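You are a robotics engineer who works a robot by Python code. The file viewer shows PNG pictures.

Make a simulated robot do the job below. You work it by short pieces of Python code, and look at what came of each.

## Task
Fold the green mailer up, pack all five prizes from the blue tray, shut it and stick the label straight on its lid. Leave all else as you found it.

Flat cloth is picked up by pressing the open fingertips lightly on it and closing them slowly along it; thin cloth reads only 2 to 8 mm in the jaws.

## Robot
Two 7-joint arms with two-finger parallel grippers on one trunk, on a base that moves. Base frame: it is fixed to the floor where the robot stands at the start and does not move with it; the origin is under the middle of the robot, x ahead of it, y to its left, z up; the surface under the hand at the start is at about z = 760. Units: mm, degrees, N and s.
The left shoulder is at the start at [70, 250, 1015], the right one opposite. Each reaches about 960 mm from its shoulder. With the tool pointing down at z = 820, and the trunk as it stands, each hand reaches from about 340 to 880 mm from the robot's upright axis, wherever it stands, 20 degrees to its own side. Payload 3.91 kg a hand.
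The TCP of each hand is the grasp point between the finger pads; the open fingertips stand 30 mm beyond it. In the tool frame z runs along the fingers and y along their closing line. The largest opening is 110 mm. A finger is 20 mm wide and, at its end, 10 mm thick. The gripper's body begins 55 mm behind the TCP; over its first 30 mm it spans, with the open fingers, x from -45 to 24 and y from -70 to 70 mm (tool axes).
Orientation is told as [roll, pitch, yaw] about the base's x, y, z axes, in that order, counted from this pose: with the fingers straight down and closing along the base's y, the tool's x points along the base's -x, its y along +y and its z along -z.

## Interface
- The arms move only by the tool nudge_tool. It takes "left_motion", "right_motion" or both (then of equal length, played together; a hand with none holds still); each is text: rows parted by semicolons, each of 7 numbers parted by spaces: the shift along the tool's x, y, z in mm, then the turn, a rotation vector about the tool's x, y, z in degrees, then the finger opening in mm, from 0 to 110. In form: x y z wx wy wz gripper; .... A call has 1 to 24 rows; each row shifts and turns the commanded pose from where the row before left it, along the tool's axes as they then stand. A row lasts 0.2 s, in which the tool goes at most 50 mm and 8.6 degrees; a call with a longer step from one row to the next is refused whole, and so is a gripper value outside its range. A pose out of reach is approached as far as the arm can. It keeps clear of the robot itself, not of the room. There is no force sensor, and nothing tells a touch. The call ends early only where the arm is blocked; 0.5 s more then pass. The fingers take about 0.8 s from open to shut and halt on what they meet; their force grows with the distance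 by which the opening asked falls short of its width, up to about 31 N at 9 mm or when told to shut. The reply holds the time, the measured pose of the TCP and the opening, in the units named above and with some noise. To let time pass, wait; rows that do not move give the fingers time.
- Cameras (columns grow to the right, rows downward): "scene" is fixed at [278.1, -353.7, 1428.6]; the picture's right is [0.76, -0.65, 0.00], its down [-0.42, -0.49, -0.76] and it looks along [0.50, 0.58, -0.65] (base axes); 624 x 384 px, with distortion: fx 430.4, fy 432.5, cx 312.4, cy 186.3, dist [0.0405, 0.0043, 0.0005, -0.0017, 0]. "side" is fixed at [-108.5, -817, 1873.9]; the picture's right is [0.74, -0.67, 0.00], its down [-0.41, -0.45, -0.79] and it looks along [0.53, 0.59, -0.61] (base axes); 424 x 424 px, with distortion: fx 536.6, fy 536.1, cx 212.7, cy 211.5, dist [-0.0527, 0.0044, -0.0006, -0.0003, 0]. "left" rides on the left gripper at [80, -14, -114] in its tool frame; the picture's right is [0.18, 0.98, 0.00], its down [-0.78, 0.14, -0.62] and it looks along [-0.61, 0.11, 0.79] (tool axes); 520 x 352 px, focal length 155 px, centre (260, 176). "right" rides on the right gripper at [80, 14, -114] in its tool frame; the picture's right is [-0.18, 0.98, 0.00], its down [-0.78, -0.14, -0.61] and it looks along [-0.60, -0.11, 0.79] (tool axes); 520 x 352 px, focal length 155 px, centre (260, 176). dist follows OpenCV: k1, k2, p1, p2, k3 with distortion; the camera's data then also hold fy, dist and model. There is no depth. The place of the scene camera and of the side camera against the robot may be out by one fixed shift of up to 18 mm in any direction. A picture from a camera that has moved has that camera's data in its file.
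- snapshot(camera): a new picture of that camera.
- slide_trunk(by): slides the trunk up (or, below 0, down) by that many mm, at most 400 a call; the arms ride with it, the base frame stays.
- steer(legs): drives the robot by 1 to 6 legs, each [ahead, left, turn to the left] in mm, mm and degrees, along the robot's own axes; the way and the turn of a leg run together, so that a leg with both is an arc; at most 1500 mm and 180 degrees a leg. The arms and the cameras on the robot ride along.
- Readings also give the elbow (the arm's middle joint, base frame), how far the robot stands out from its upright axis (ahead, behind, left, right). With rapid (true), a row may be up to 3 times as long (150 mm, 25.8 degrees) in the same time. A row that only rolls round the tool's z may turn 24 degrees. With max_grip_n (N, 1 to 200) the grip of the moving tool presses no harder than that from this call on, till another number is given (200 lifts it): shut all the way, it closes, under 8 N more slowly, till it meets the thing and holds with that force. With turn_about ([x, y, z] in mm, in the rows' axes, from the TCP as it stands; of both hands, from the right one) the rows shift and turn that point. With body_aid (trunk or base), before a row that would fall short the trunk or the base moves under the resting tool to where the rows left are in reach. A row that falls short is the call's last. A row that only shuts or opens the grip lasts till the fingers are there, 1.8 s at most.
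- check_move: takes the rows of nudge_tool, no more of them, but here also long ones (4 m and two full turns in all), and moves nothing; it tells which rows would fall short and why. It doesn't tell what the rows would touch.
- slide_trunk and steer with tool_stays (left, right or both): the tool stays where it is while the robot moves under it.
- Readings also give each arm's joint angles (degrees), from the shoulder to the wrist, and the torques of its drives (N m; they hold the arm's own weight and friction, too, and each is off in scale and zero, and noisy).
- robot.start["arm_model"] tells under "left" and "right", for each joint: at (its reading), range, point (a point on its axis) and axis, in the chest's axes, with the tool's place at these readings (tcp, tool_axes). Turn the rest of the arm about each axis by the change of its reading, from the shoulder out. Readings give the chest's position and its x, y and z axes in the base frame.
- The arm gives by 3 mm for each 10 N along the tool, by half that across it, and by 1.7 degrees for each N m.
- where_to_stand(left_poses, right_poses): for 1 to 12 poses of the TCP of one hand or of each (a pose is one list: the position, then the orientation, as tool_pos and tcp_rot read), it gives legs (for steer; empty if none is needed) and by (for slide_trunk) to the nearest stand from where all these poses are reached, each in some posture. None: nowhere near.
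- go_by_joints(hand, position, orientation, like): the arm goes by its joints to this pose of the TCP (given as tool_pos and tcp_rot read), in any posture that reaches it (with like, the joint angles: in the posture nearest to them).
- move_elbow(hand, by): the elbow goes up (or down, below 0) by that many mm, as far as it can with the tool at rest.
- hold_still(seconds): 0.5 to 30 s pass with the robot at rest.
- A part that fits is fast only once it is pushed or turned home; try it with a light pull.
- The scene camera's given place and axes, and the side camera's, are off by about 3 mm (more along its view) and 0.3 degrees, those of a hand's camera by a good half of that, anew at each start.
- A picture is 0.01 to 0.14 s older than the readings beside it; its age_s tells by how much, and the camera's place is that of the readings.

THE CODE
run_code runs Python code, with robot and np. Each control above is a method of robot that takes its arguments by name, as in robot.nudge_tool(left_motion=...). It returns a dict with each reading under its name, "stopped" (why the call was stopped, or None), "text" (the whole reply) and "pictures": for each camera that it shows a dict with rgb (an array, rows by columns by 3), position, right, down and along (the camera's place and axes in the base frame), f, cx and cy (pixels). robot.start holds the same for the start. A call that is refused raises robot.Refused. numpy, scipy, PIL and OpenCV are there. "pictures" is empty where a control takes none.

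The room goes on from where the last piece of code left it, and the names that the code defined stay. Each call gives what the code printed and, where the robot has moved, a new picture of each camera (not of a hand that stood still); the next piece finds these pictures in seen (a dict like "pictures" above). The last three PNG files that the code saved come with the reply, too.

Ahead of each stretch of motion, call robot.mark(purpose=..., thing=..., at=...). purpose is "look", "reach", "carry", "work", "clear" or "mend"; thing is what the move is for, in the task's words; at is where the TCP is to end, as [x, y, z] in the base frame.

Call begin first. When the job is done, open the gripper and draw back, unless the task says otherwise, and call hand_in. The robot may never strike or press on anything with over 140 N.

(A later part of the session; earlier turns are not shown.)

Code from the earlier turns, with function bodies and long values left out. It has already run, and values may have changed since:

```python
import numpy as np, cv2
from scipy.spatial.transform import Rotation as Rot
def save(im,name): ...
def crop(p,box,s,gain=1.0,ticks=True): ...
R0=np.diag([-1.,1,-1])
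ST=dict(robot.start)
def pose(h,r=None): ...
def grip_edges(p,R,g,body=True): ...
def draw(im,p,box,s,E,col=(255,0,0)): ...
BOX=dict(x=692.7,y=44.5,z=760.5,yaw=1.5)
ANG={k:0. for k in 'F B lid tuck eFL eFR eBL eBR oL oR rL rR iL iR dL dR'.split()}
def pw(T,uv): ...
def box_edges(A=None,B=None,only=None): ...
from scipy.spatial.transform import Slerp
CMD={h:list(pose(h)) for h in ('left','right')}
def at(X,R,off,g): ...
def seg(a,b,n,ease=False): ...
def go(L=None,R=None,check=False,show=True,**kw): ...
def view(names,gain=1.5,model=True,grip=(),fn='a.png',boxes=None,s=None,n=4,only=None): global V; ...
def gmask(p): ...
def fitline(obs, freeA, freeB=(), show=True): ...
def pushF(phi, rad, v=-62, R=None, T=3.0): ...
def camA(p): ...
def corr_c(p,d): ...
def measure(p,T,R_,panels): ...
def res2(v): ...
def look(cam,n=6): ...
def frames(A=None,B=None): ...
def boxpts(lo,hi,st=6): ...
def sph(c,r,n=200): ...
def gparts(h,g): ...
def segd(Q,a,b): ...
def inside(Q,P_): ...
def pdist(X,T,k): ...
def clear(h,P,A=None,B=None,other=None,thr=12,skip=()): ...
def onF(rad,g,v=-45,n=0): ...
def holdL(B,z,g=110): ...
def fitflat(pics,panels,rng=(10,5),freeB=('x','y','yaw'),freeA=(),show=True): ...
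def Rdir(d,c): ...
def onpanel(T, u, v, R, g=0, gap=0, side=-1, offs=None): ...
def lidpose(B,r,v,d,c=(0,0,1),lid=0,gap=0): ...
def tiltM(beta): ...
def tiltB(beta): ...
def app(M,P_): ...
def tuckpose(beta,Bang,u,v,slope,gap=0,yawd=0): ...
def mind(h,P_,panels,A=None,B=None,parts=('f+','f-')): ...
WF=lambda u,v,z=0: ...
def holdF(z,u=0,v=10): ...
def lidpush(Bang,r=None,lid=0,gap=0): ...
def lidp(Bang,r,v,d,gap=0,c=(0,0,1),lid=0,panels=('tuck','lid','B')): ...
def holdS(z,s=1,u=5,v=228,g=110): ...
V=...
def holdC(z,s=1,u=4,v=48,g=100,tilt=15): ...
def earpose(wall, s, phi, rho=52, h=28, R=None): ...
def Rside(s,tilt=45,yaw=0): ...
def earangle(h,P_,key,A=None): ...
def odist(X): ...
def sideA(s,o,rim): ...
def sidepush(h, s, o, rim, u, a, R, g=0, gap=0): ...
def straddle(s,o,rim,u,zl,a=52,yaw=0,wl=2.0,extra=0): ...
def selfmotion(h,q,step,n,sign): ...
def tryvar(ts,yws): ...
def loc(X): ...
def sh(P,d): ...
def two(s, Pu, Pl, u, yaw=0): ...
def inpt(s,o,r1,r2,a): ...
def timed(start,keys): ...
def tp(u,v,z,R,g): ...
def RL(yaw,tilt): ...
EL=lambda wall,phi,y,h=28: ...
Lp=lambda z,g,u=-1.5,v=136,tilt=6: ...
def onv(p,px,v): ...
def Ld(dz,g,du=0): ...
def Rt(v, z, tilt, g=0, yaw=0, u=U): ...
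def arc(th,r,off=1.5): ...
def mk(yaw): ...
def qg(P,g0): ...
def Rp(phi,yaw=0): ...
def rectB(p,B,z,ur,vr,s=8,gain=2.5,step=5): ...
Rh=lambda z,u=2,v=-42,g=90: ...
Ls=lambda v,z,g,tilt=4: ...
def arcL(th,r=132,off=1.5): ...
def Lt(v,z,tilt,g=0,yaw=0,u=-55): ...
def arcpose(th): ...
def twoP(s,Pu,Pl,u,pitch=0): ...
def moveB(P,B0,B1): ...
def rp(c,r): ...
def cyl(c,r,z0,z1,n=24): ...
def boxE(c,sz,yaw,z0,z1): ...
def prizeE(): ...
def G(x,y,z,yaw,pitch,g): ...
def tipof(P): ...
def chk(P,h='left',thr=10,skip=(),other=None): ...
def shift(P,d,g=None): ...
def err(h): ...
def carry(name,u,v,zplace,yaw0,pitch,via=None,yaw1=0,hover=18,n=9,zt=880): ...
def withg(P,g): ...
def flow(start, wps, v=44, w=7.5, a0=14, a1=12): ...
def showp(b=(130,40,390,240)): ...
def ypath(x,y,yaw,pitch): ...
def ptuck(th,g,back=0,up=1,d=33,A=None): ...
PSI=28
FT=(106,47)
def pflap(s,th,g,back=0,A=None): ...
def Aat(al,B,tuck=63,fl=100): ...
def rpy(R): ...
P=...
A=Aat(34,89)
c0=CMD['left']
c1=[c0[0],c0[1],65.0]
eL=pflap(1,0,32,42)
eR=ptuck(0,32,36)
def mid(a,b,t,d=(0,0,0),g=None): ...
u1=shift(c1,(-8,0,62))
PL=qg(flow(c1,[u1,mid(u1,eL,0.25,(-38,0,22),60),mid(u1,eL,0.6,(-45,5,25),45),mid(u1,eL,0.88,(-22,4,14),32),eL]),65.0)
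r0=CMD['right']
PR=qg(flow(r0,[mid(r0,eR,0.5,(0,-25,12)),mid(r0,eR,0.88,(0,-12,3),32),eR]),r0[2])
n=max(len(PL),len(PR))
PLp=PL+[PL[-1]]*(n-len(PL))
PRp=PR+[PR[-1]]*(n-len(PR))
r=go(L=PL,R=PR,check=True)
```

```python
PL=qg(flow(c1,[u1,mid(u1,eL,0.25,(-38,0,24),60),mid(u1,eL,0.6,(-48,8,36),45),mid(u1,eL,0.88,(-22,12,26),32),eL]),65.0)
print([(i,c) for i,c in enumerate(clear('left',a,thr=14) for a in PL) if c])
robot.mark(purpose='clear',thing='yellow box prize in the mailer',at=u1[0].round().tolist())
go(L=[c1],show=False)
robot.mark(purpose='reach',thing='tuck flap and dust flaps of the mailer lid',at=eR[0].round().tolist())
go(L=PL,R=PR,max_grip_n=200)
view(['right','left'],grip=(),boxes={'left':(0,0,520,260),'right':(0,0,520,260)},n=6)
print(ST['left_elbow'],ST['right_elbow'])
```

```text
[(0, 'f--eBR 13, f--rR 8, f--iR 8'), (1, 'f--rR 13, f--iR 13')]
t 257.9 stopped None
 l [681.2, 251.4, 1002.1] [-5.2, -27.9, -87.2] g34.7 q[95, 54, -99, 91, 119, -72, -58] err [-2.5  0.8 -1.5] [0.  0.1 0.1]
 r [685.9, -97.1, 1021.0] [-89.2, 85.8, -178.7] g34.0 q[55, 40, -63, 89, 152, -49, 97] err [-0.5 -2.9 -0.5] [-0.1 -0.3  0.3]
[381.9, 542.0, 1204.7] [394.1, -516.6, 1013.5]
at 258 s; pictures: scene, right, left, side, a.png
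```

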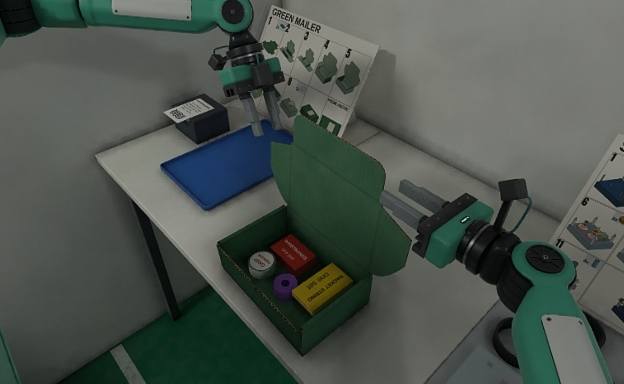

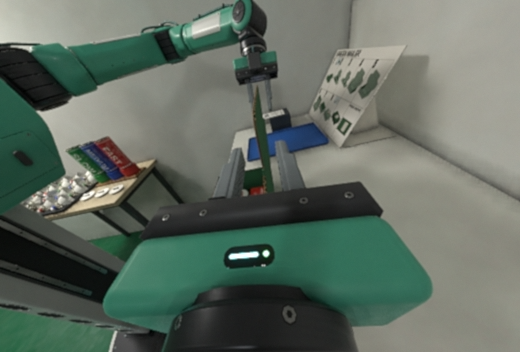

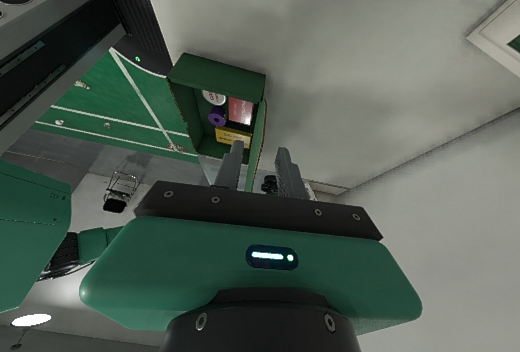

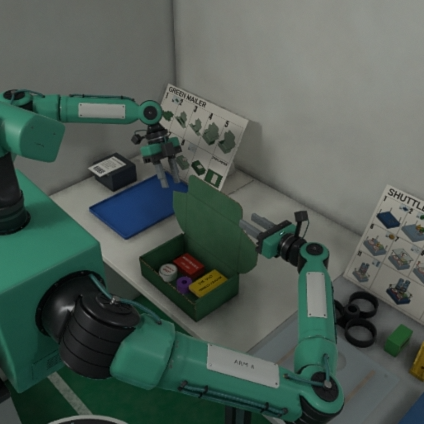

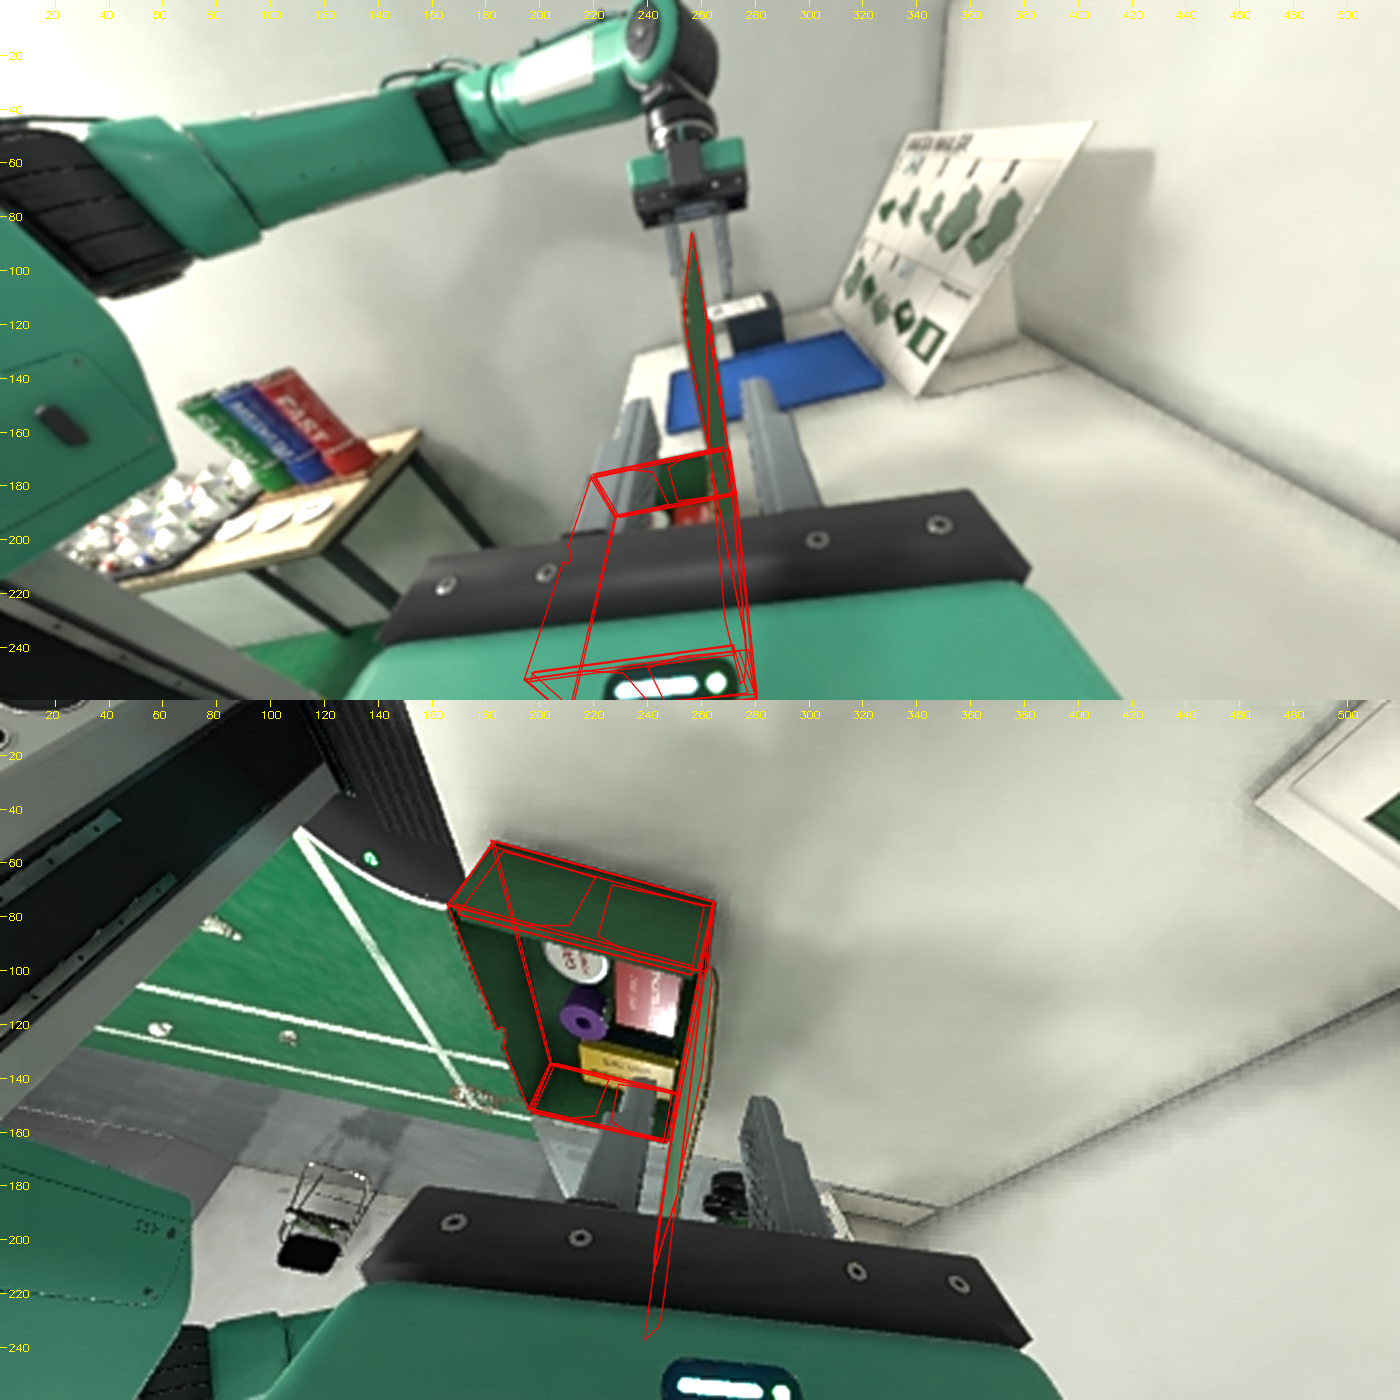

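```python
view(['scene'],boxes={'scene':(350,140,470,290)},grip=('right',),s=9,only=['tuck','dR'],n=8,gain=1.6,fn='a.png')
view(['scene'],boxes={'scene':(220,70,320,210)},grip=('left',),s=9,only=['tuck','dL'],n=8,gain=1.6,fn='b.png')
view(['right'],boxes={'right':(210,70,310,200)},grip=('right',),s=10,only=['tuck'],n=8,gain=1.3,fn='c.png')
```

```text
at 258 s; pictures: a.png, b.png, c.png
```

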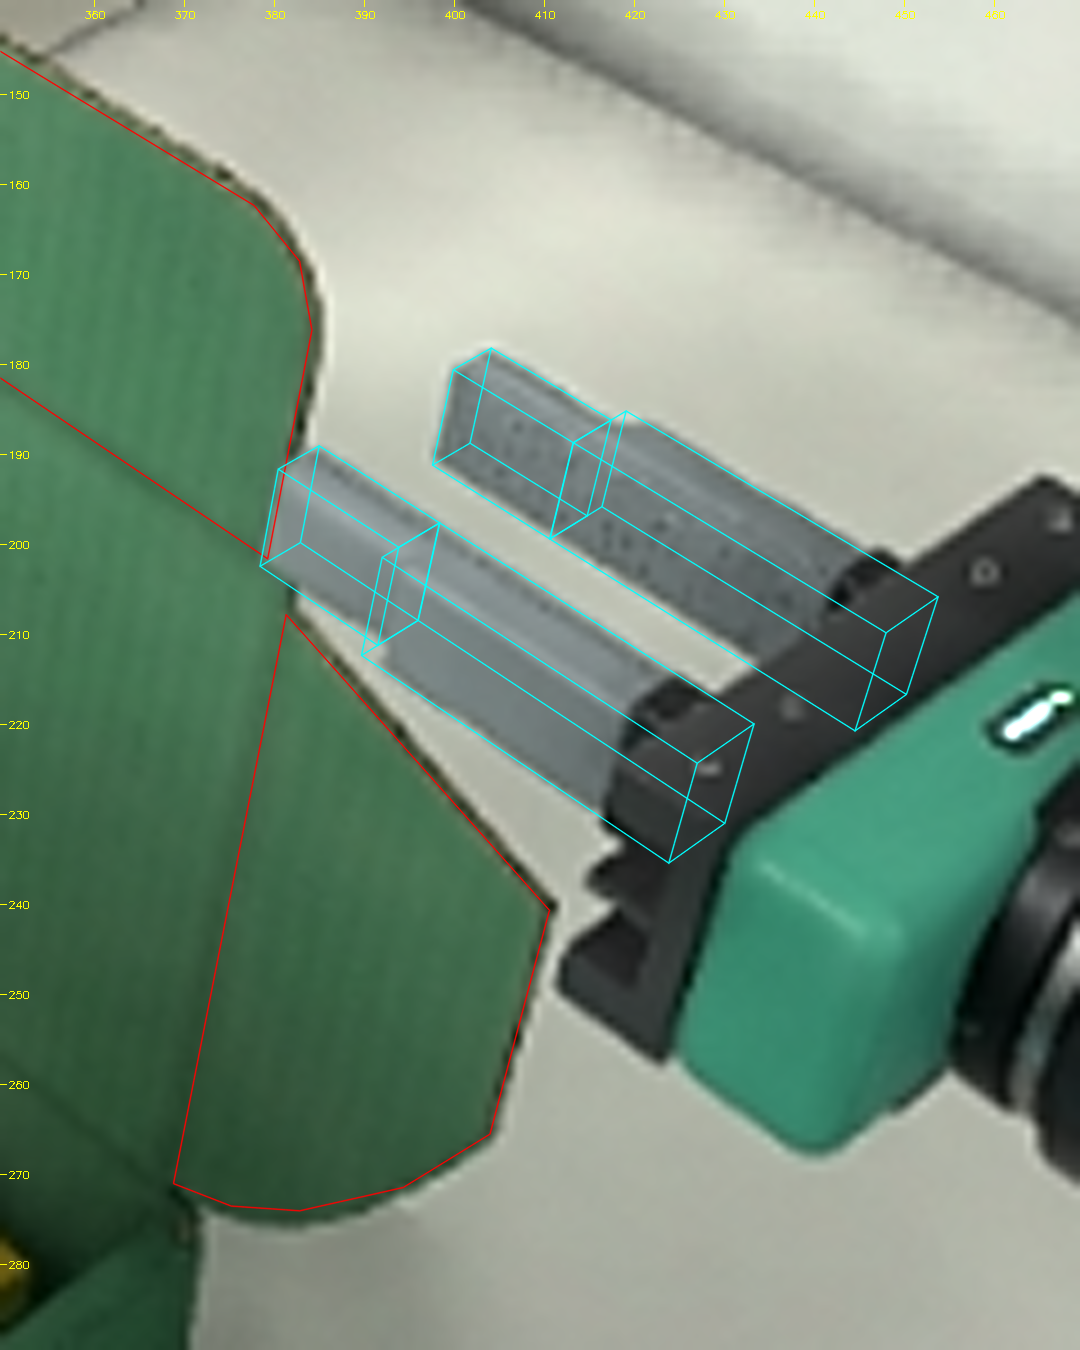

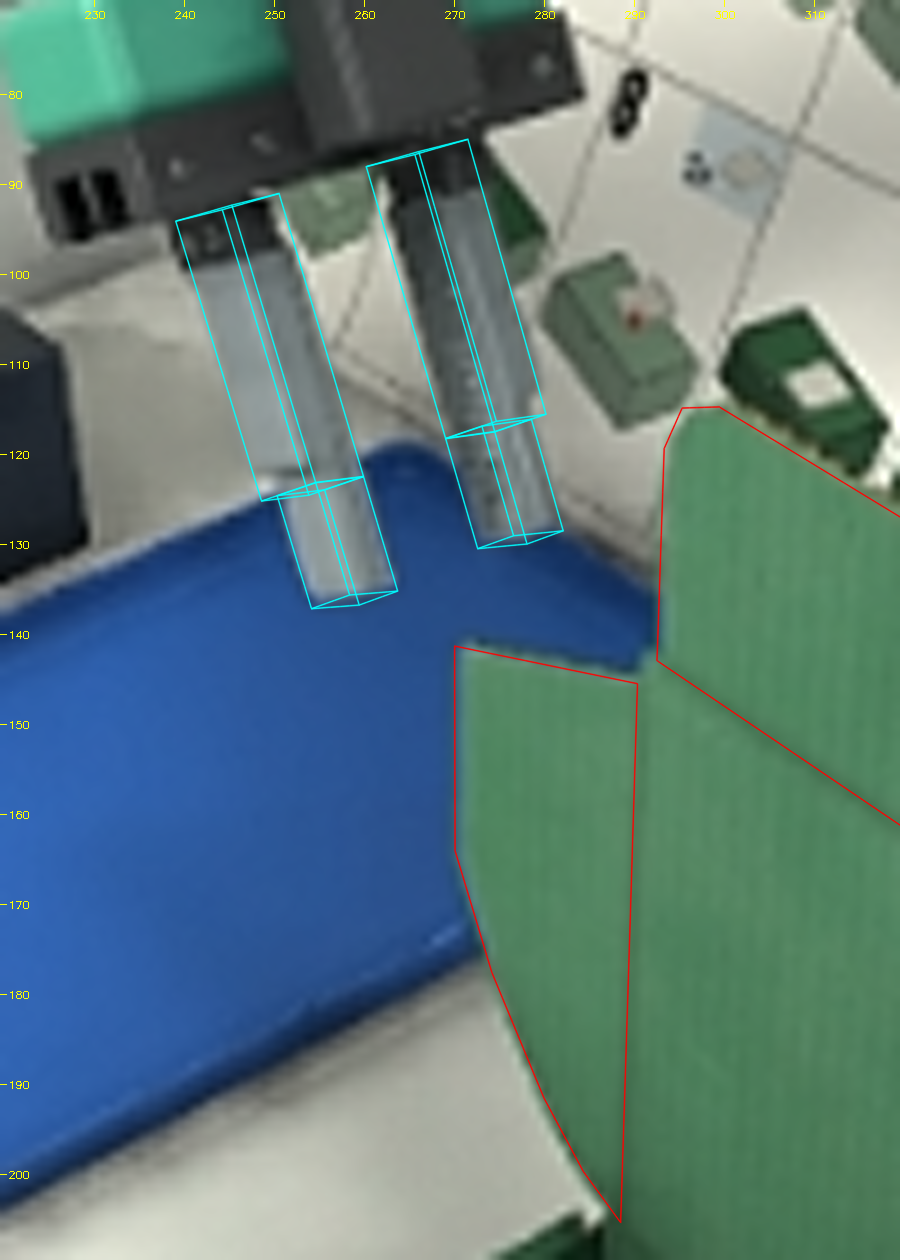

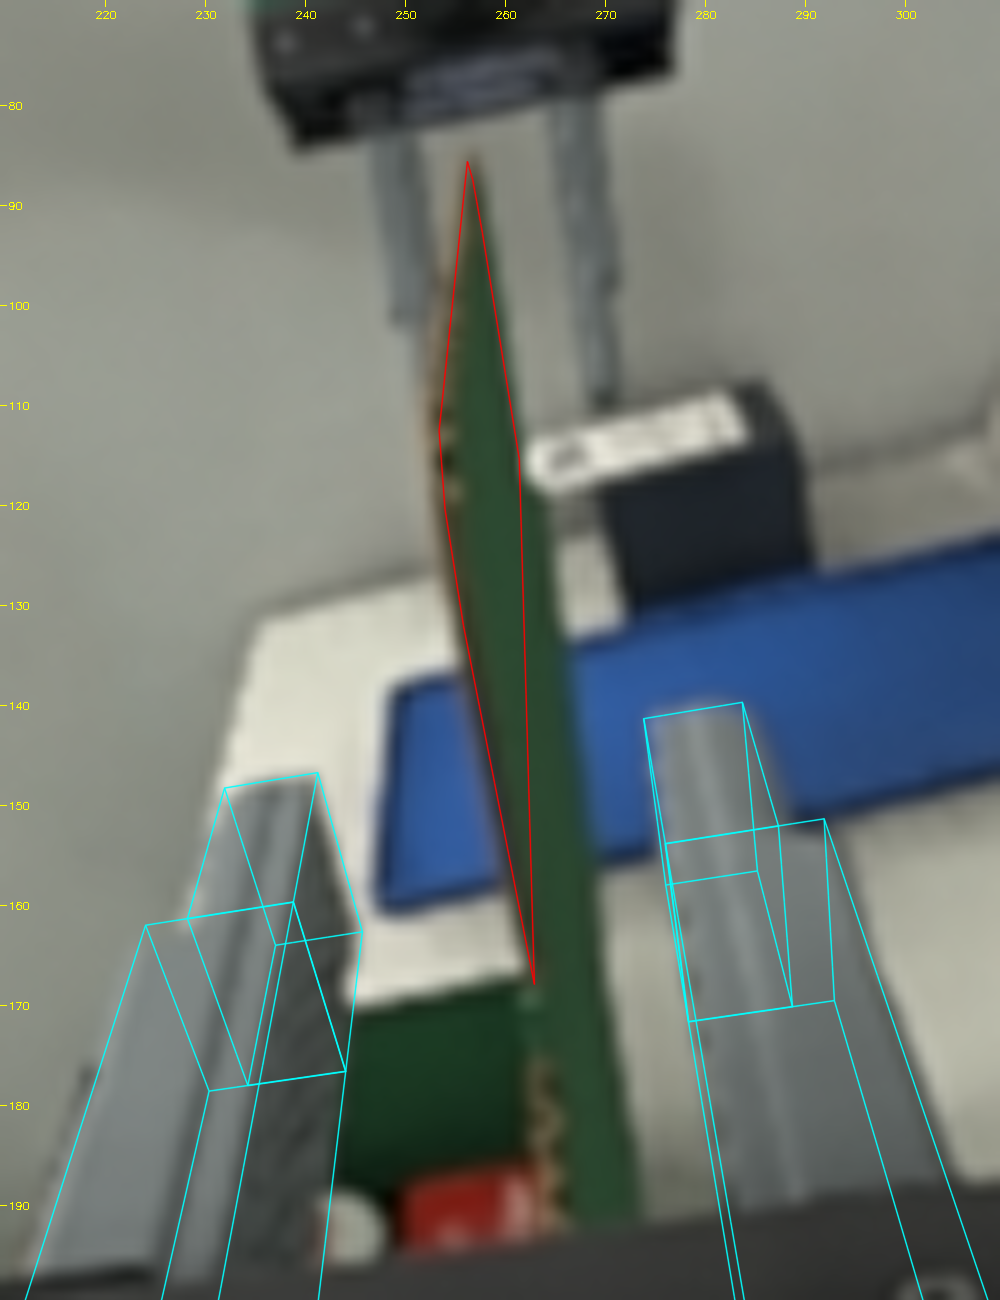

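```python
off=np.array([0.2,1.5,0.5])
g=shift(ptuck(0,CMD['right'][2],0),off)
robot.mark(purpose='reach',thing='tuck flap of the mailer lid',at=g[0].round().tolist())
P=seg(CMD['right'],g,2,ease=True); P=P+[[g[0],g[1],0.0]]
go(R=P)
robot.mark(purpose='work',thing='fold the tuck flap of the mailer lid',at=ptuck(130,0)[0].round().tolist())
P=[shift(ptuck(t,0.0),off) for t in [4,11,19,27,35,43,51,59,66,72]]
go(R=P); print(ST['right_joint torques'])
A=dict(ANG,tuck=72)
def vscene(A=None,b=(200,90,480,384),grip=(),fn='a.png',s=4.5,cam='scene',only=None,gain=1.7):
    p=look(cam,6); V[cam]=p; im=crop(p,b,s,gain)
    old=dict(ANG); 
    if A: ANG.update(A)
    draw(im,p,b,s,box_edges(only=only)); ANG.update(old)
    for h in grip: draw(im,p,b,s,grip_edges(*pose(h),body=False),(0,255,255))
    save(im,fn)
vscene(A)
```

```text
t 260.0 stopped None
 l [681.1, 251.6, 1002.3] [-5.2, -28.1, -87.2] g34.7 q[95, 54, -99, 91, 119, -72, -58] err [-2.6  1.  -1.3] [-0.2  0.1  0.1]
 r [686.6, -57.9, 1022.1] [-89.4, 85.7, -179.1] g1.7 q[52, 35, -58, 89, 144, -48, 103] err [ 0.1 -1.2  0.1] [-0.  -0.2  0.1]
t 262.6 stopped None
 l [681.3, 251.2, 1002.3] [-5.3, -28.0, -87.1] g34.7 q[95, 54, -99, 91, 119, -72, -58] err [-2.4  0.6 -1.3] [-0.1  0.2  0.2]
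 r [652.6, -59.7, 1001.0] [90.0, 22.6, 0.6] g1.7 q[39, 32, -43, 94, 128, -52, 40] err [-0.8 -2.9 -0.7] [-0.   0.1  0.4]
[18.43, 5.46, 6.83, 6.16, 0.23, 0.52, -0.23]
at 263 s; pictures: scene, right, side, a.png
```

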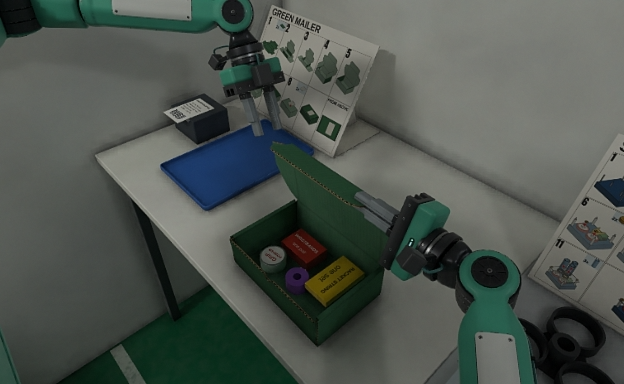

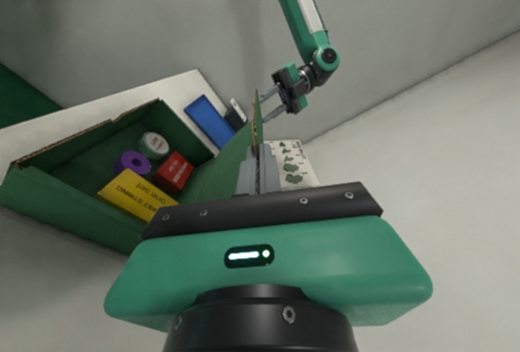

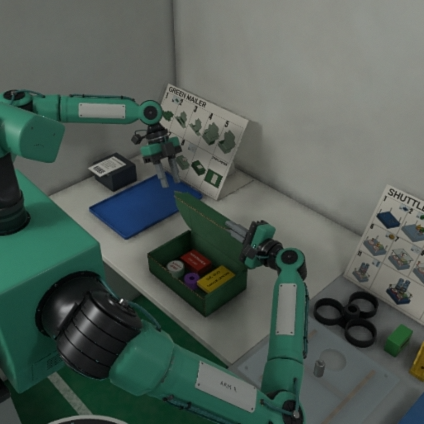

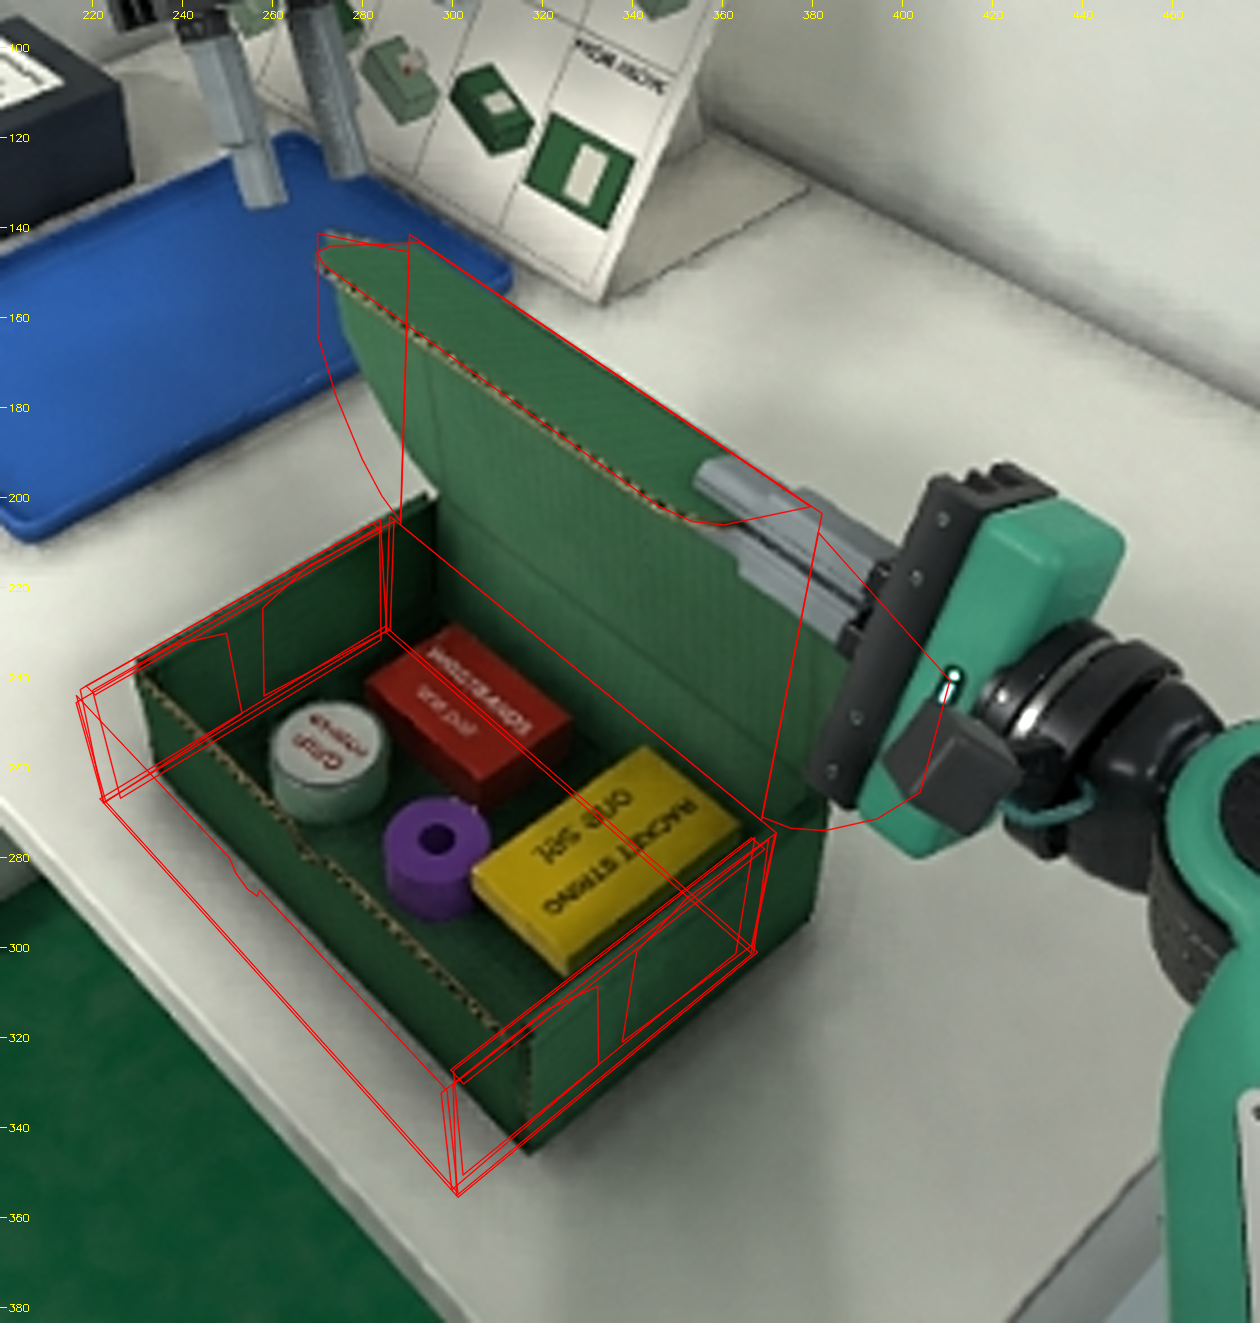

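```python
BOX0=dict(BOX); ANG0=dict(ANG)
pics=[look('scene',8),look('side',8),look('right',8)]
BOX['x']+=30; ANG.update(B=90,lid=6,tuck=61)
b=(200,90,480,384); im=crop(pics[0],b,4.5,1.7); draw(im,pics[0],b,4.5,box_edges()); save(im,'a.png')
b=(0,60,300,270); im=crop(pics[2],b,4.5,1.7); draw(im,pics[2],b,4.5,box_edges()); save(im,'b.png')
```

```text
at 263 s; pictures: a.png, b.png
```

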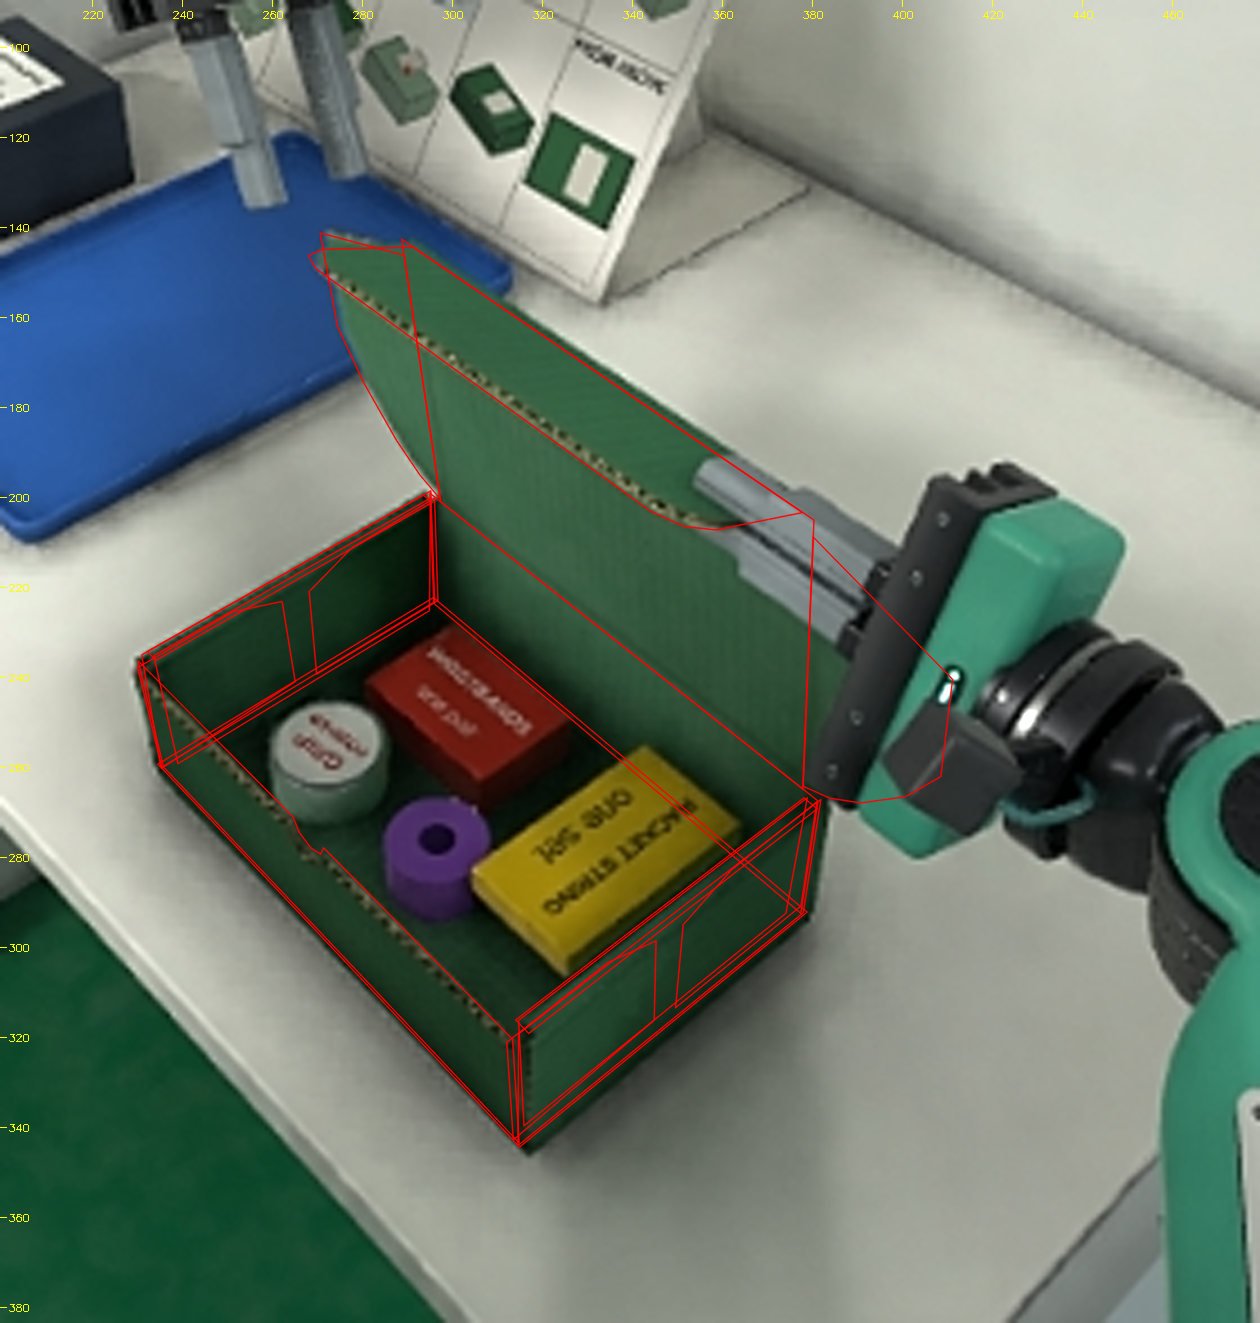

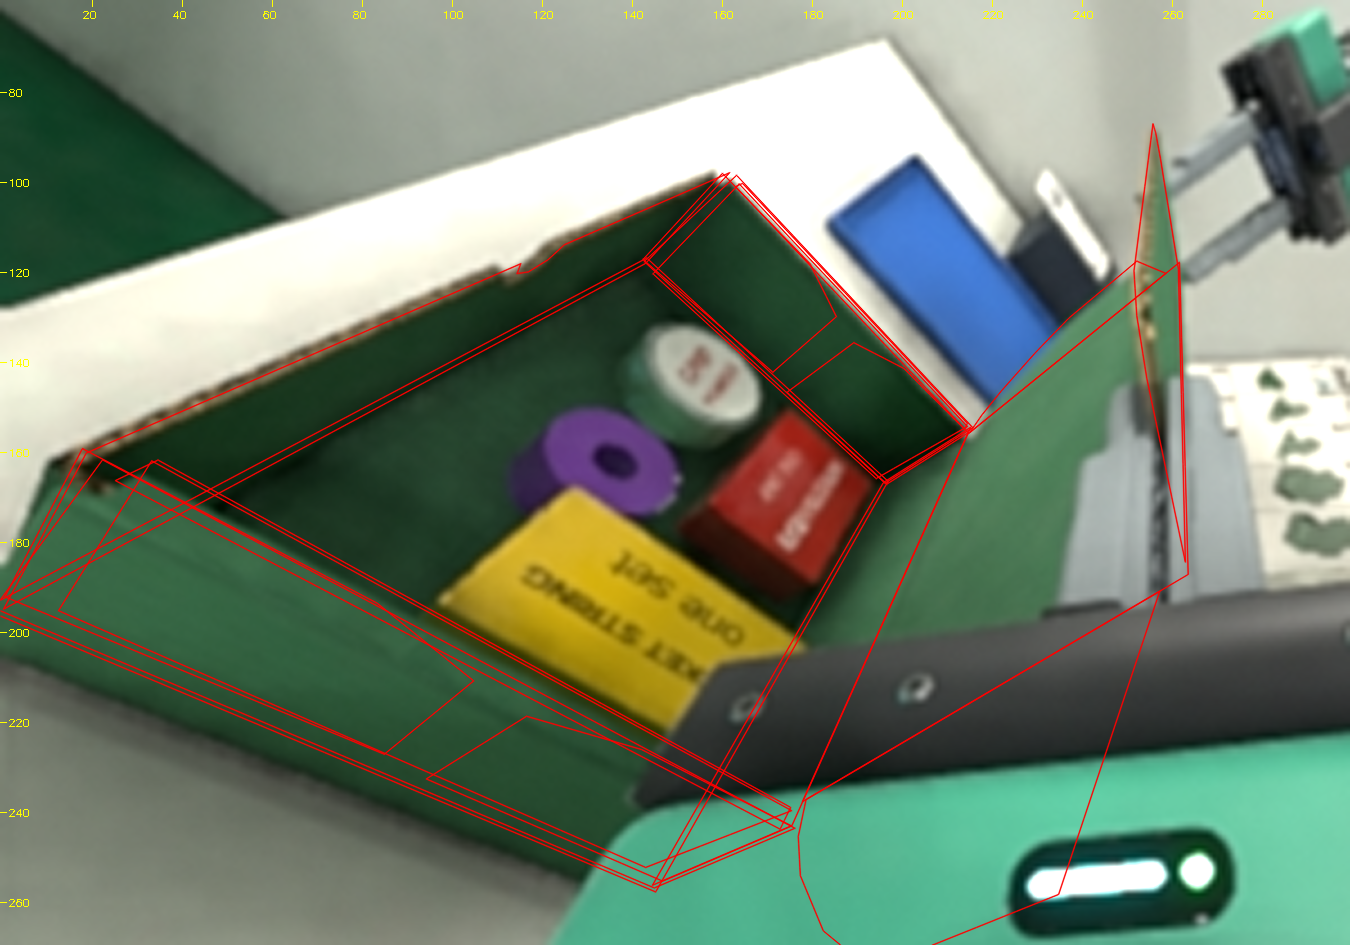

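```python
BOX['y']-=3; BOX['pitch']=0
fitflat(pics,['F','oL','oR','rL','rR','dL','tuck','floor','B','lid'],rng=(6,4,3),freeB=('x','y','yaw','z','pitch'),freeA=('B','lid','tuck'))
b=(200,90,480,384); im=crop(pics[0],b,4.5,1.7); draw(im,pics[0],b,4.5,box_edges()); save(im,'a.png')
b=(0,60,300,270); im=crop(pics[2],b,4.5,1.7); draw(im,pics[2],b,4.5,box_edges()); save(im,'b.png')
T=frames()['tuck']; print((np.linalg.inv(T)@np.r_[tipof(pose('right')),1]).round(1))
view(['left'],fn='c.png')
```

```text
[17, 12, 43] {'x': 612.7, 'y': 46.2, 'yaw': 0.7, 'z': 766.8, 'pitch': 4.3} {'B': 91.8, 'lid': 7.0, 'tuck': 62.1} med 0.25
[342.  -76.3  -3.3   1. ]
at 263 s; pictures: a.png, b.png, c.png
```

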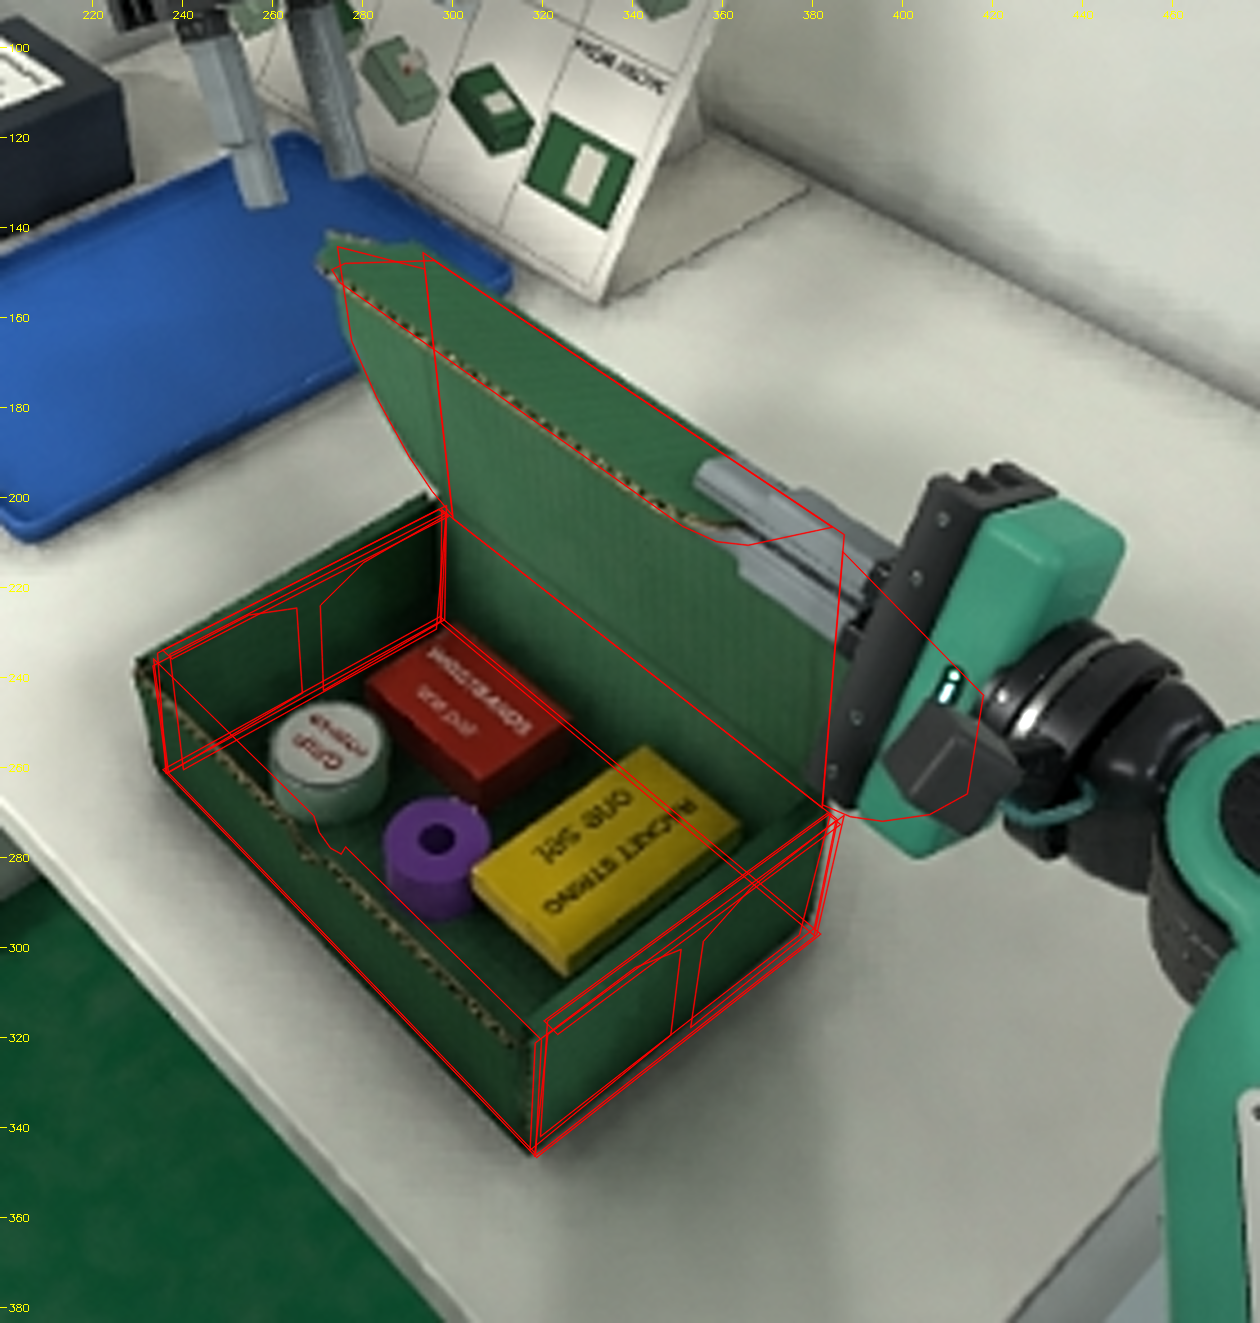

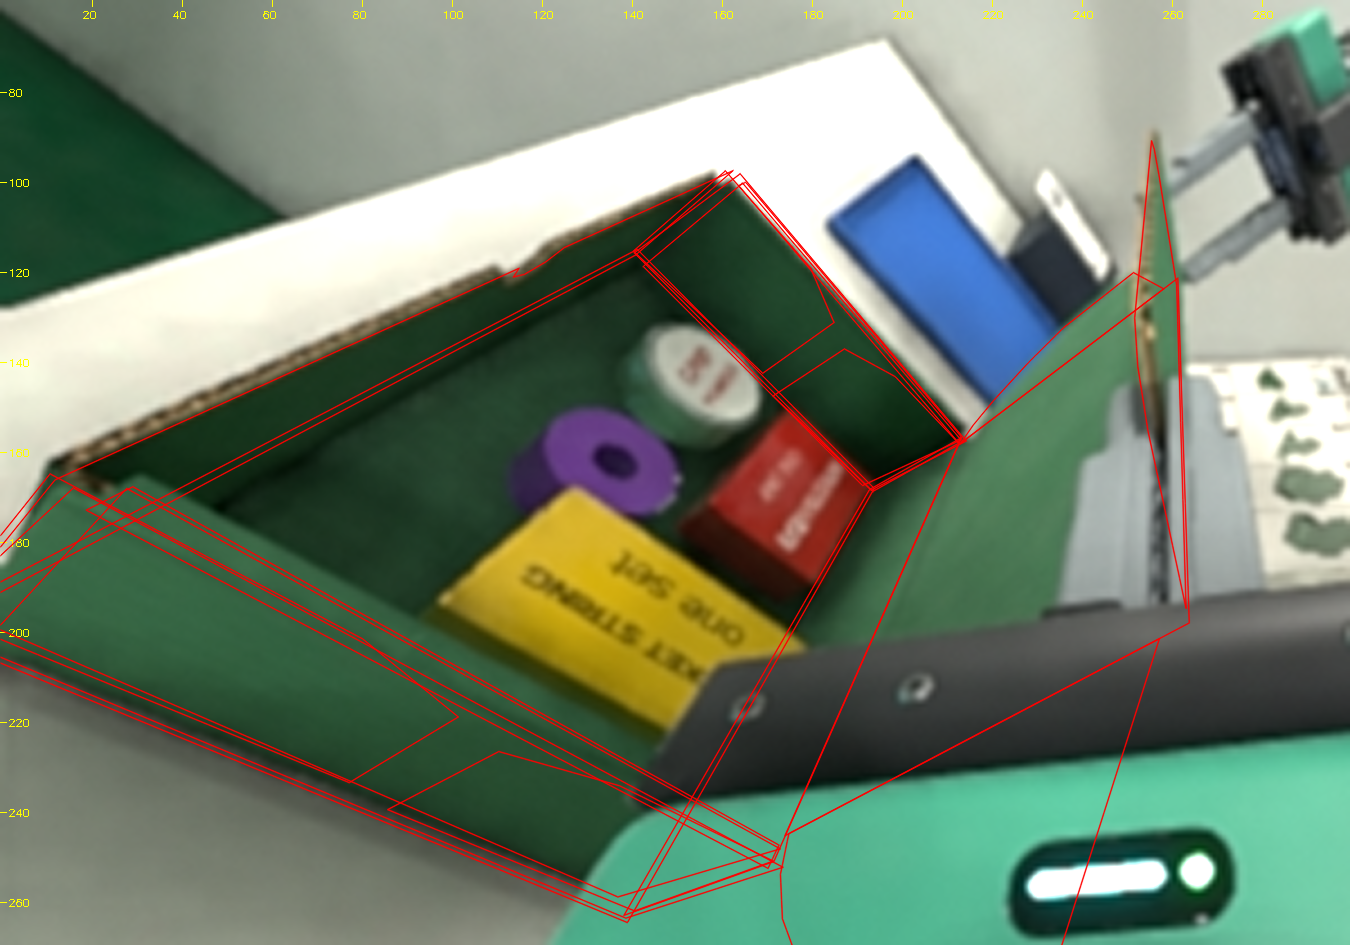

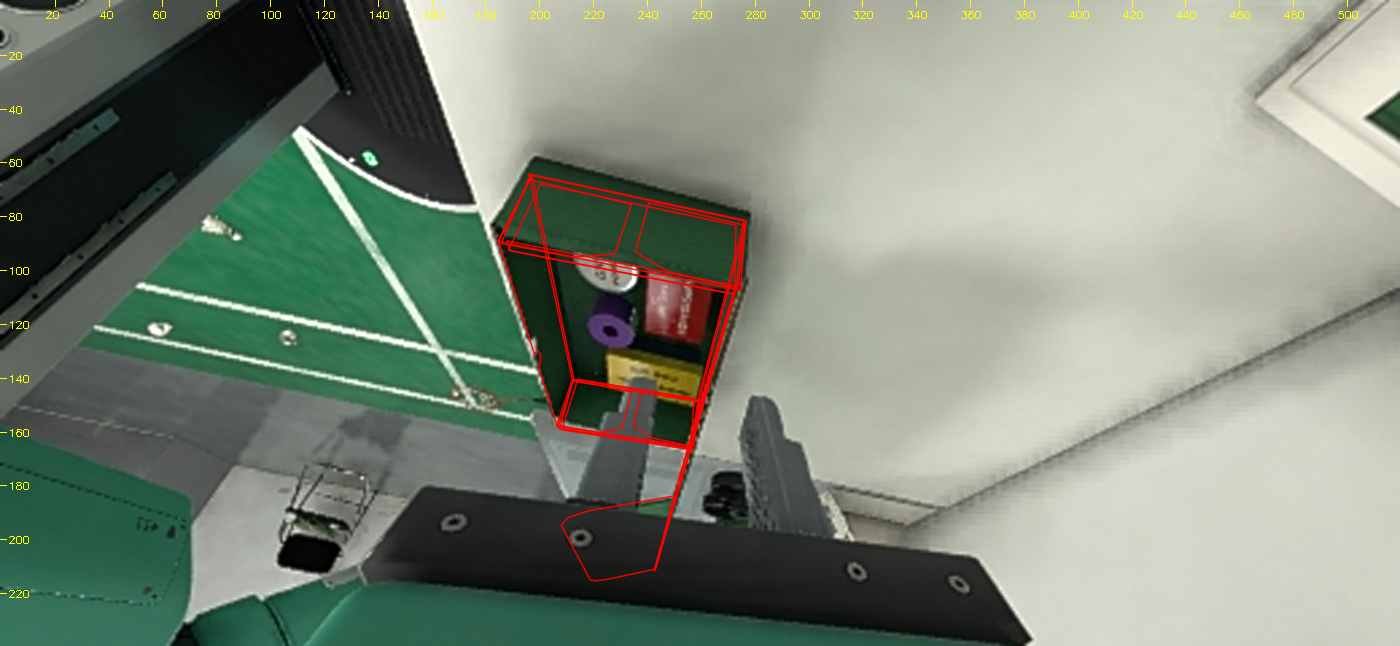

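```python
pl=look('left',8); pics=pics[:3]+[pl]
BOX.update(x=615,y=55,yaw=0,z=764.3,pitch=0); ANG.update(B=89,lid=6,tuck=61)
b=(170,45,290,175); im=crop(pl,b,9,1.7); draw(im,pl,b,9,box_edges(only=['oL','F','oR'])); save(im,'a.png')
fitflat(pics,['F','oL','oR','dL','tuck'],rng=(4,3),freeB=('x','y','yaw'),freeA=('lid','tuck'))
b=(200,90,480,384); im=crop(pics[0],b,4.5,1.7); draw(im,pics[0],b,4.5,box_edges()); save(im,'b.png')
b=(170,45,290,175); im=crop(pl,b,9,1.7); draw(im,pl,b,9,box_edges(only=['oL','F','oR','dL','B'])); save(im,'c.png')
```

```text
[11, 13, 44, 18] {'x': 615.9, 'y': 50.3, 'yaw': 0.7} {'lid': 6.4, 'tuck': 63.2} med 0.37
at 263 s; pictures: a.png, b.png, c.png
```

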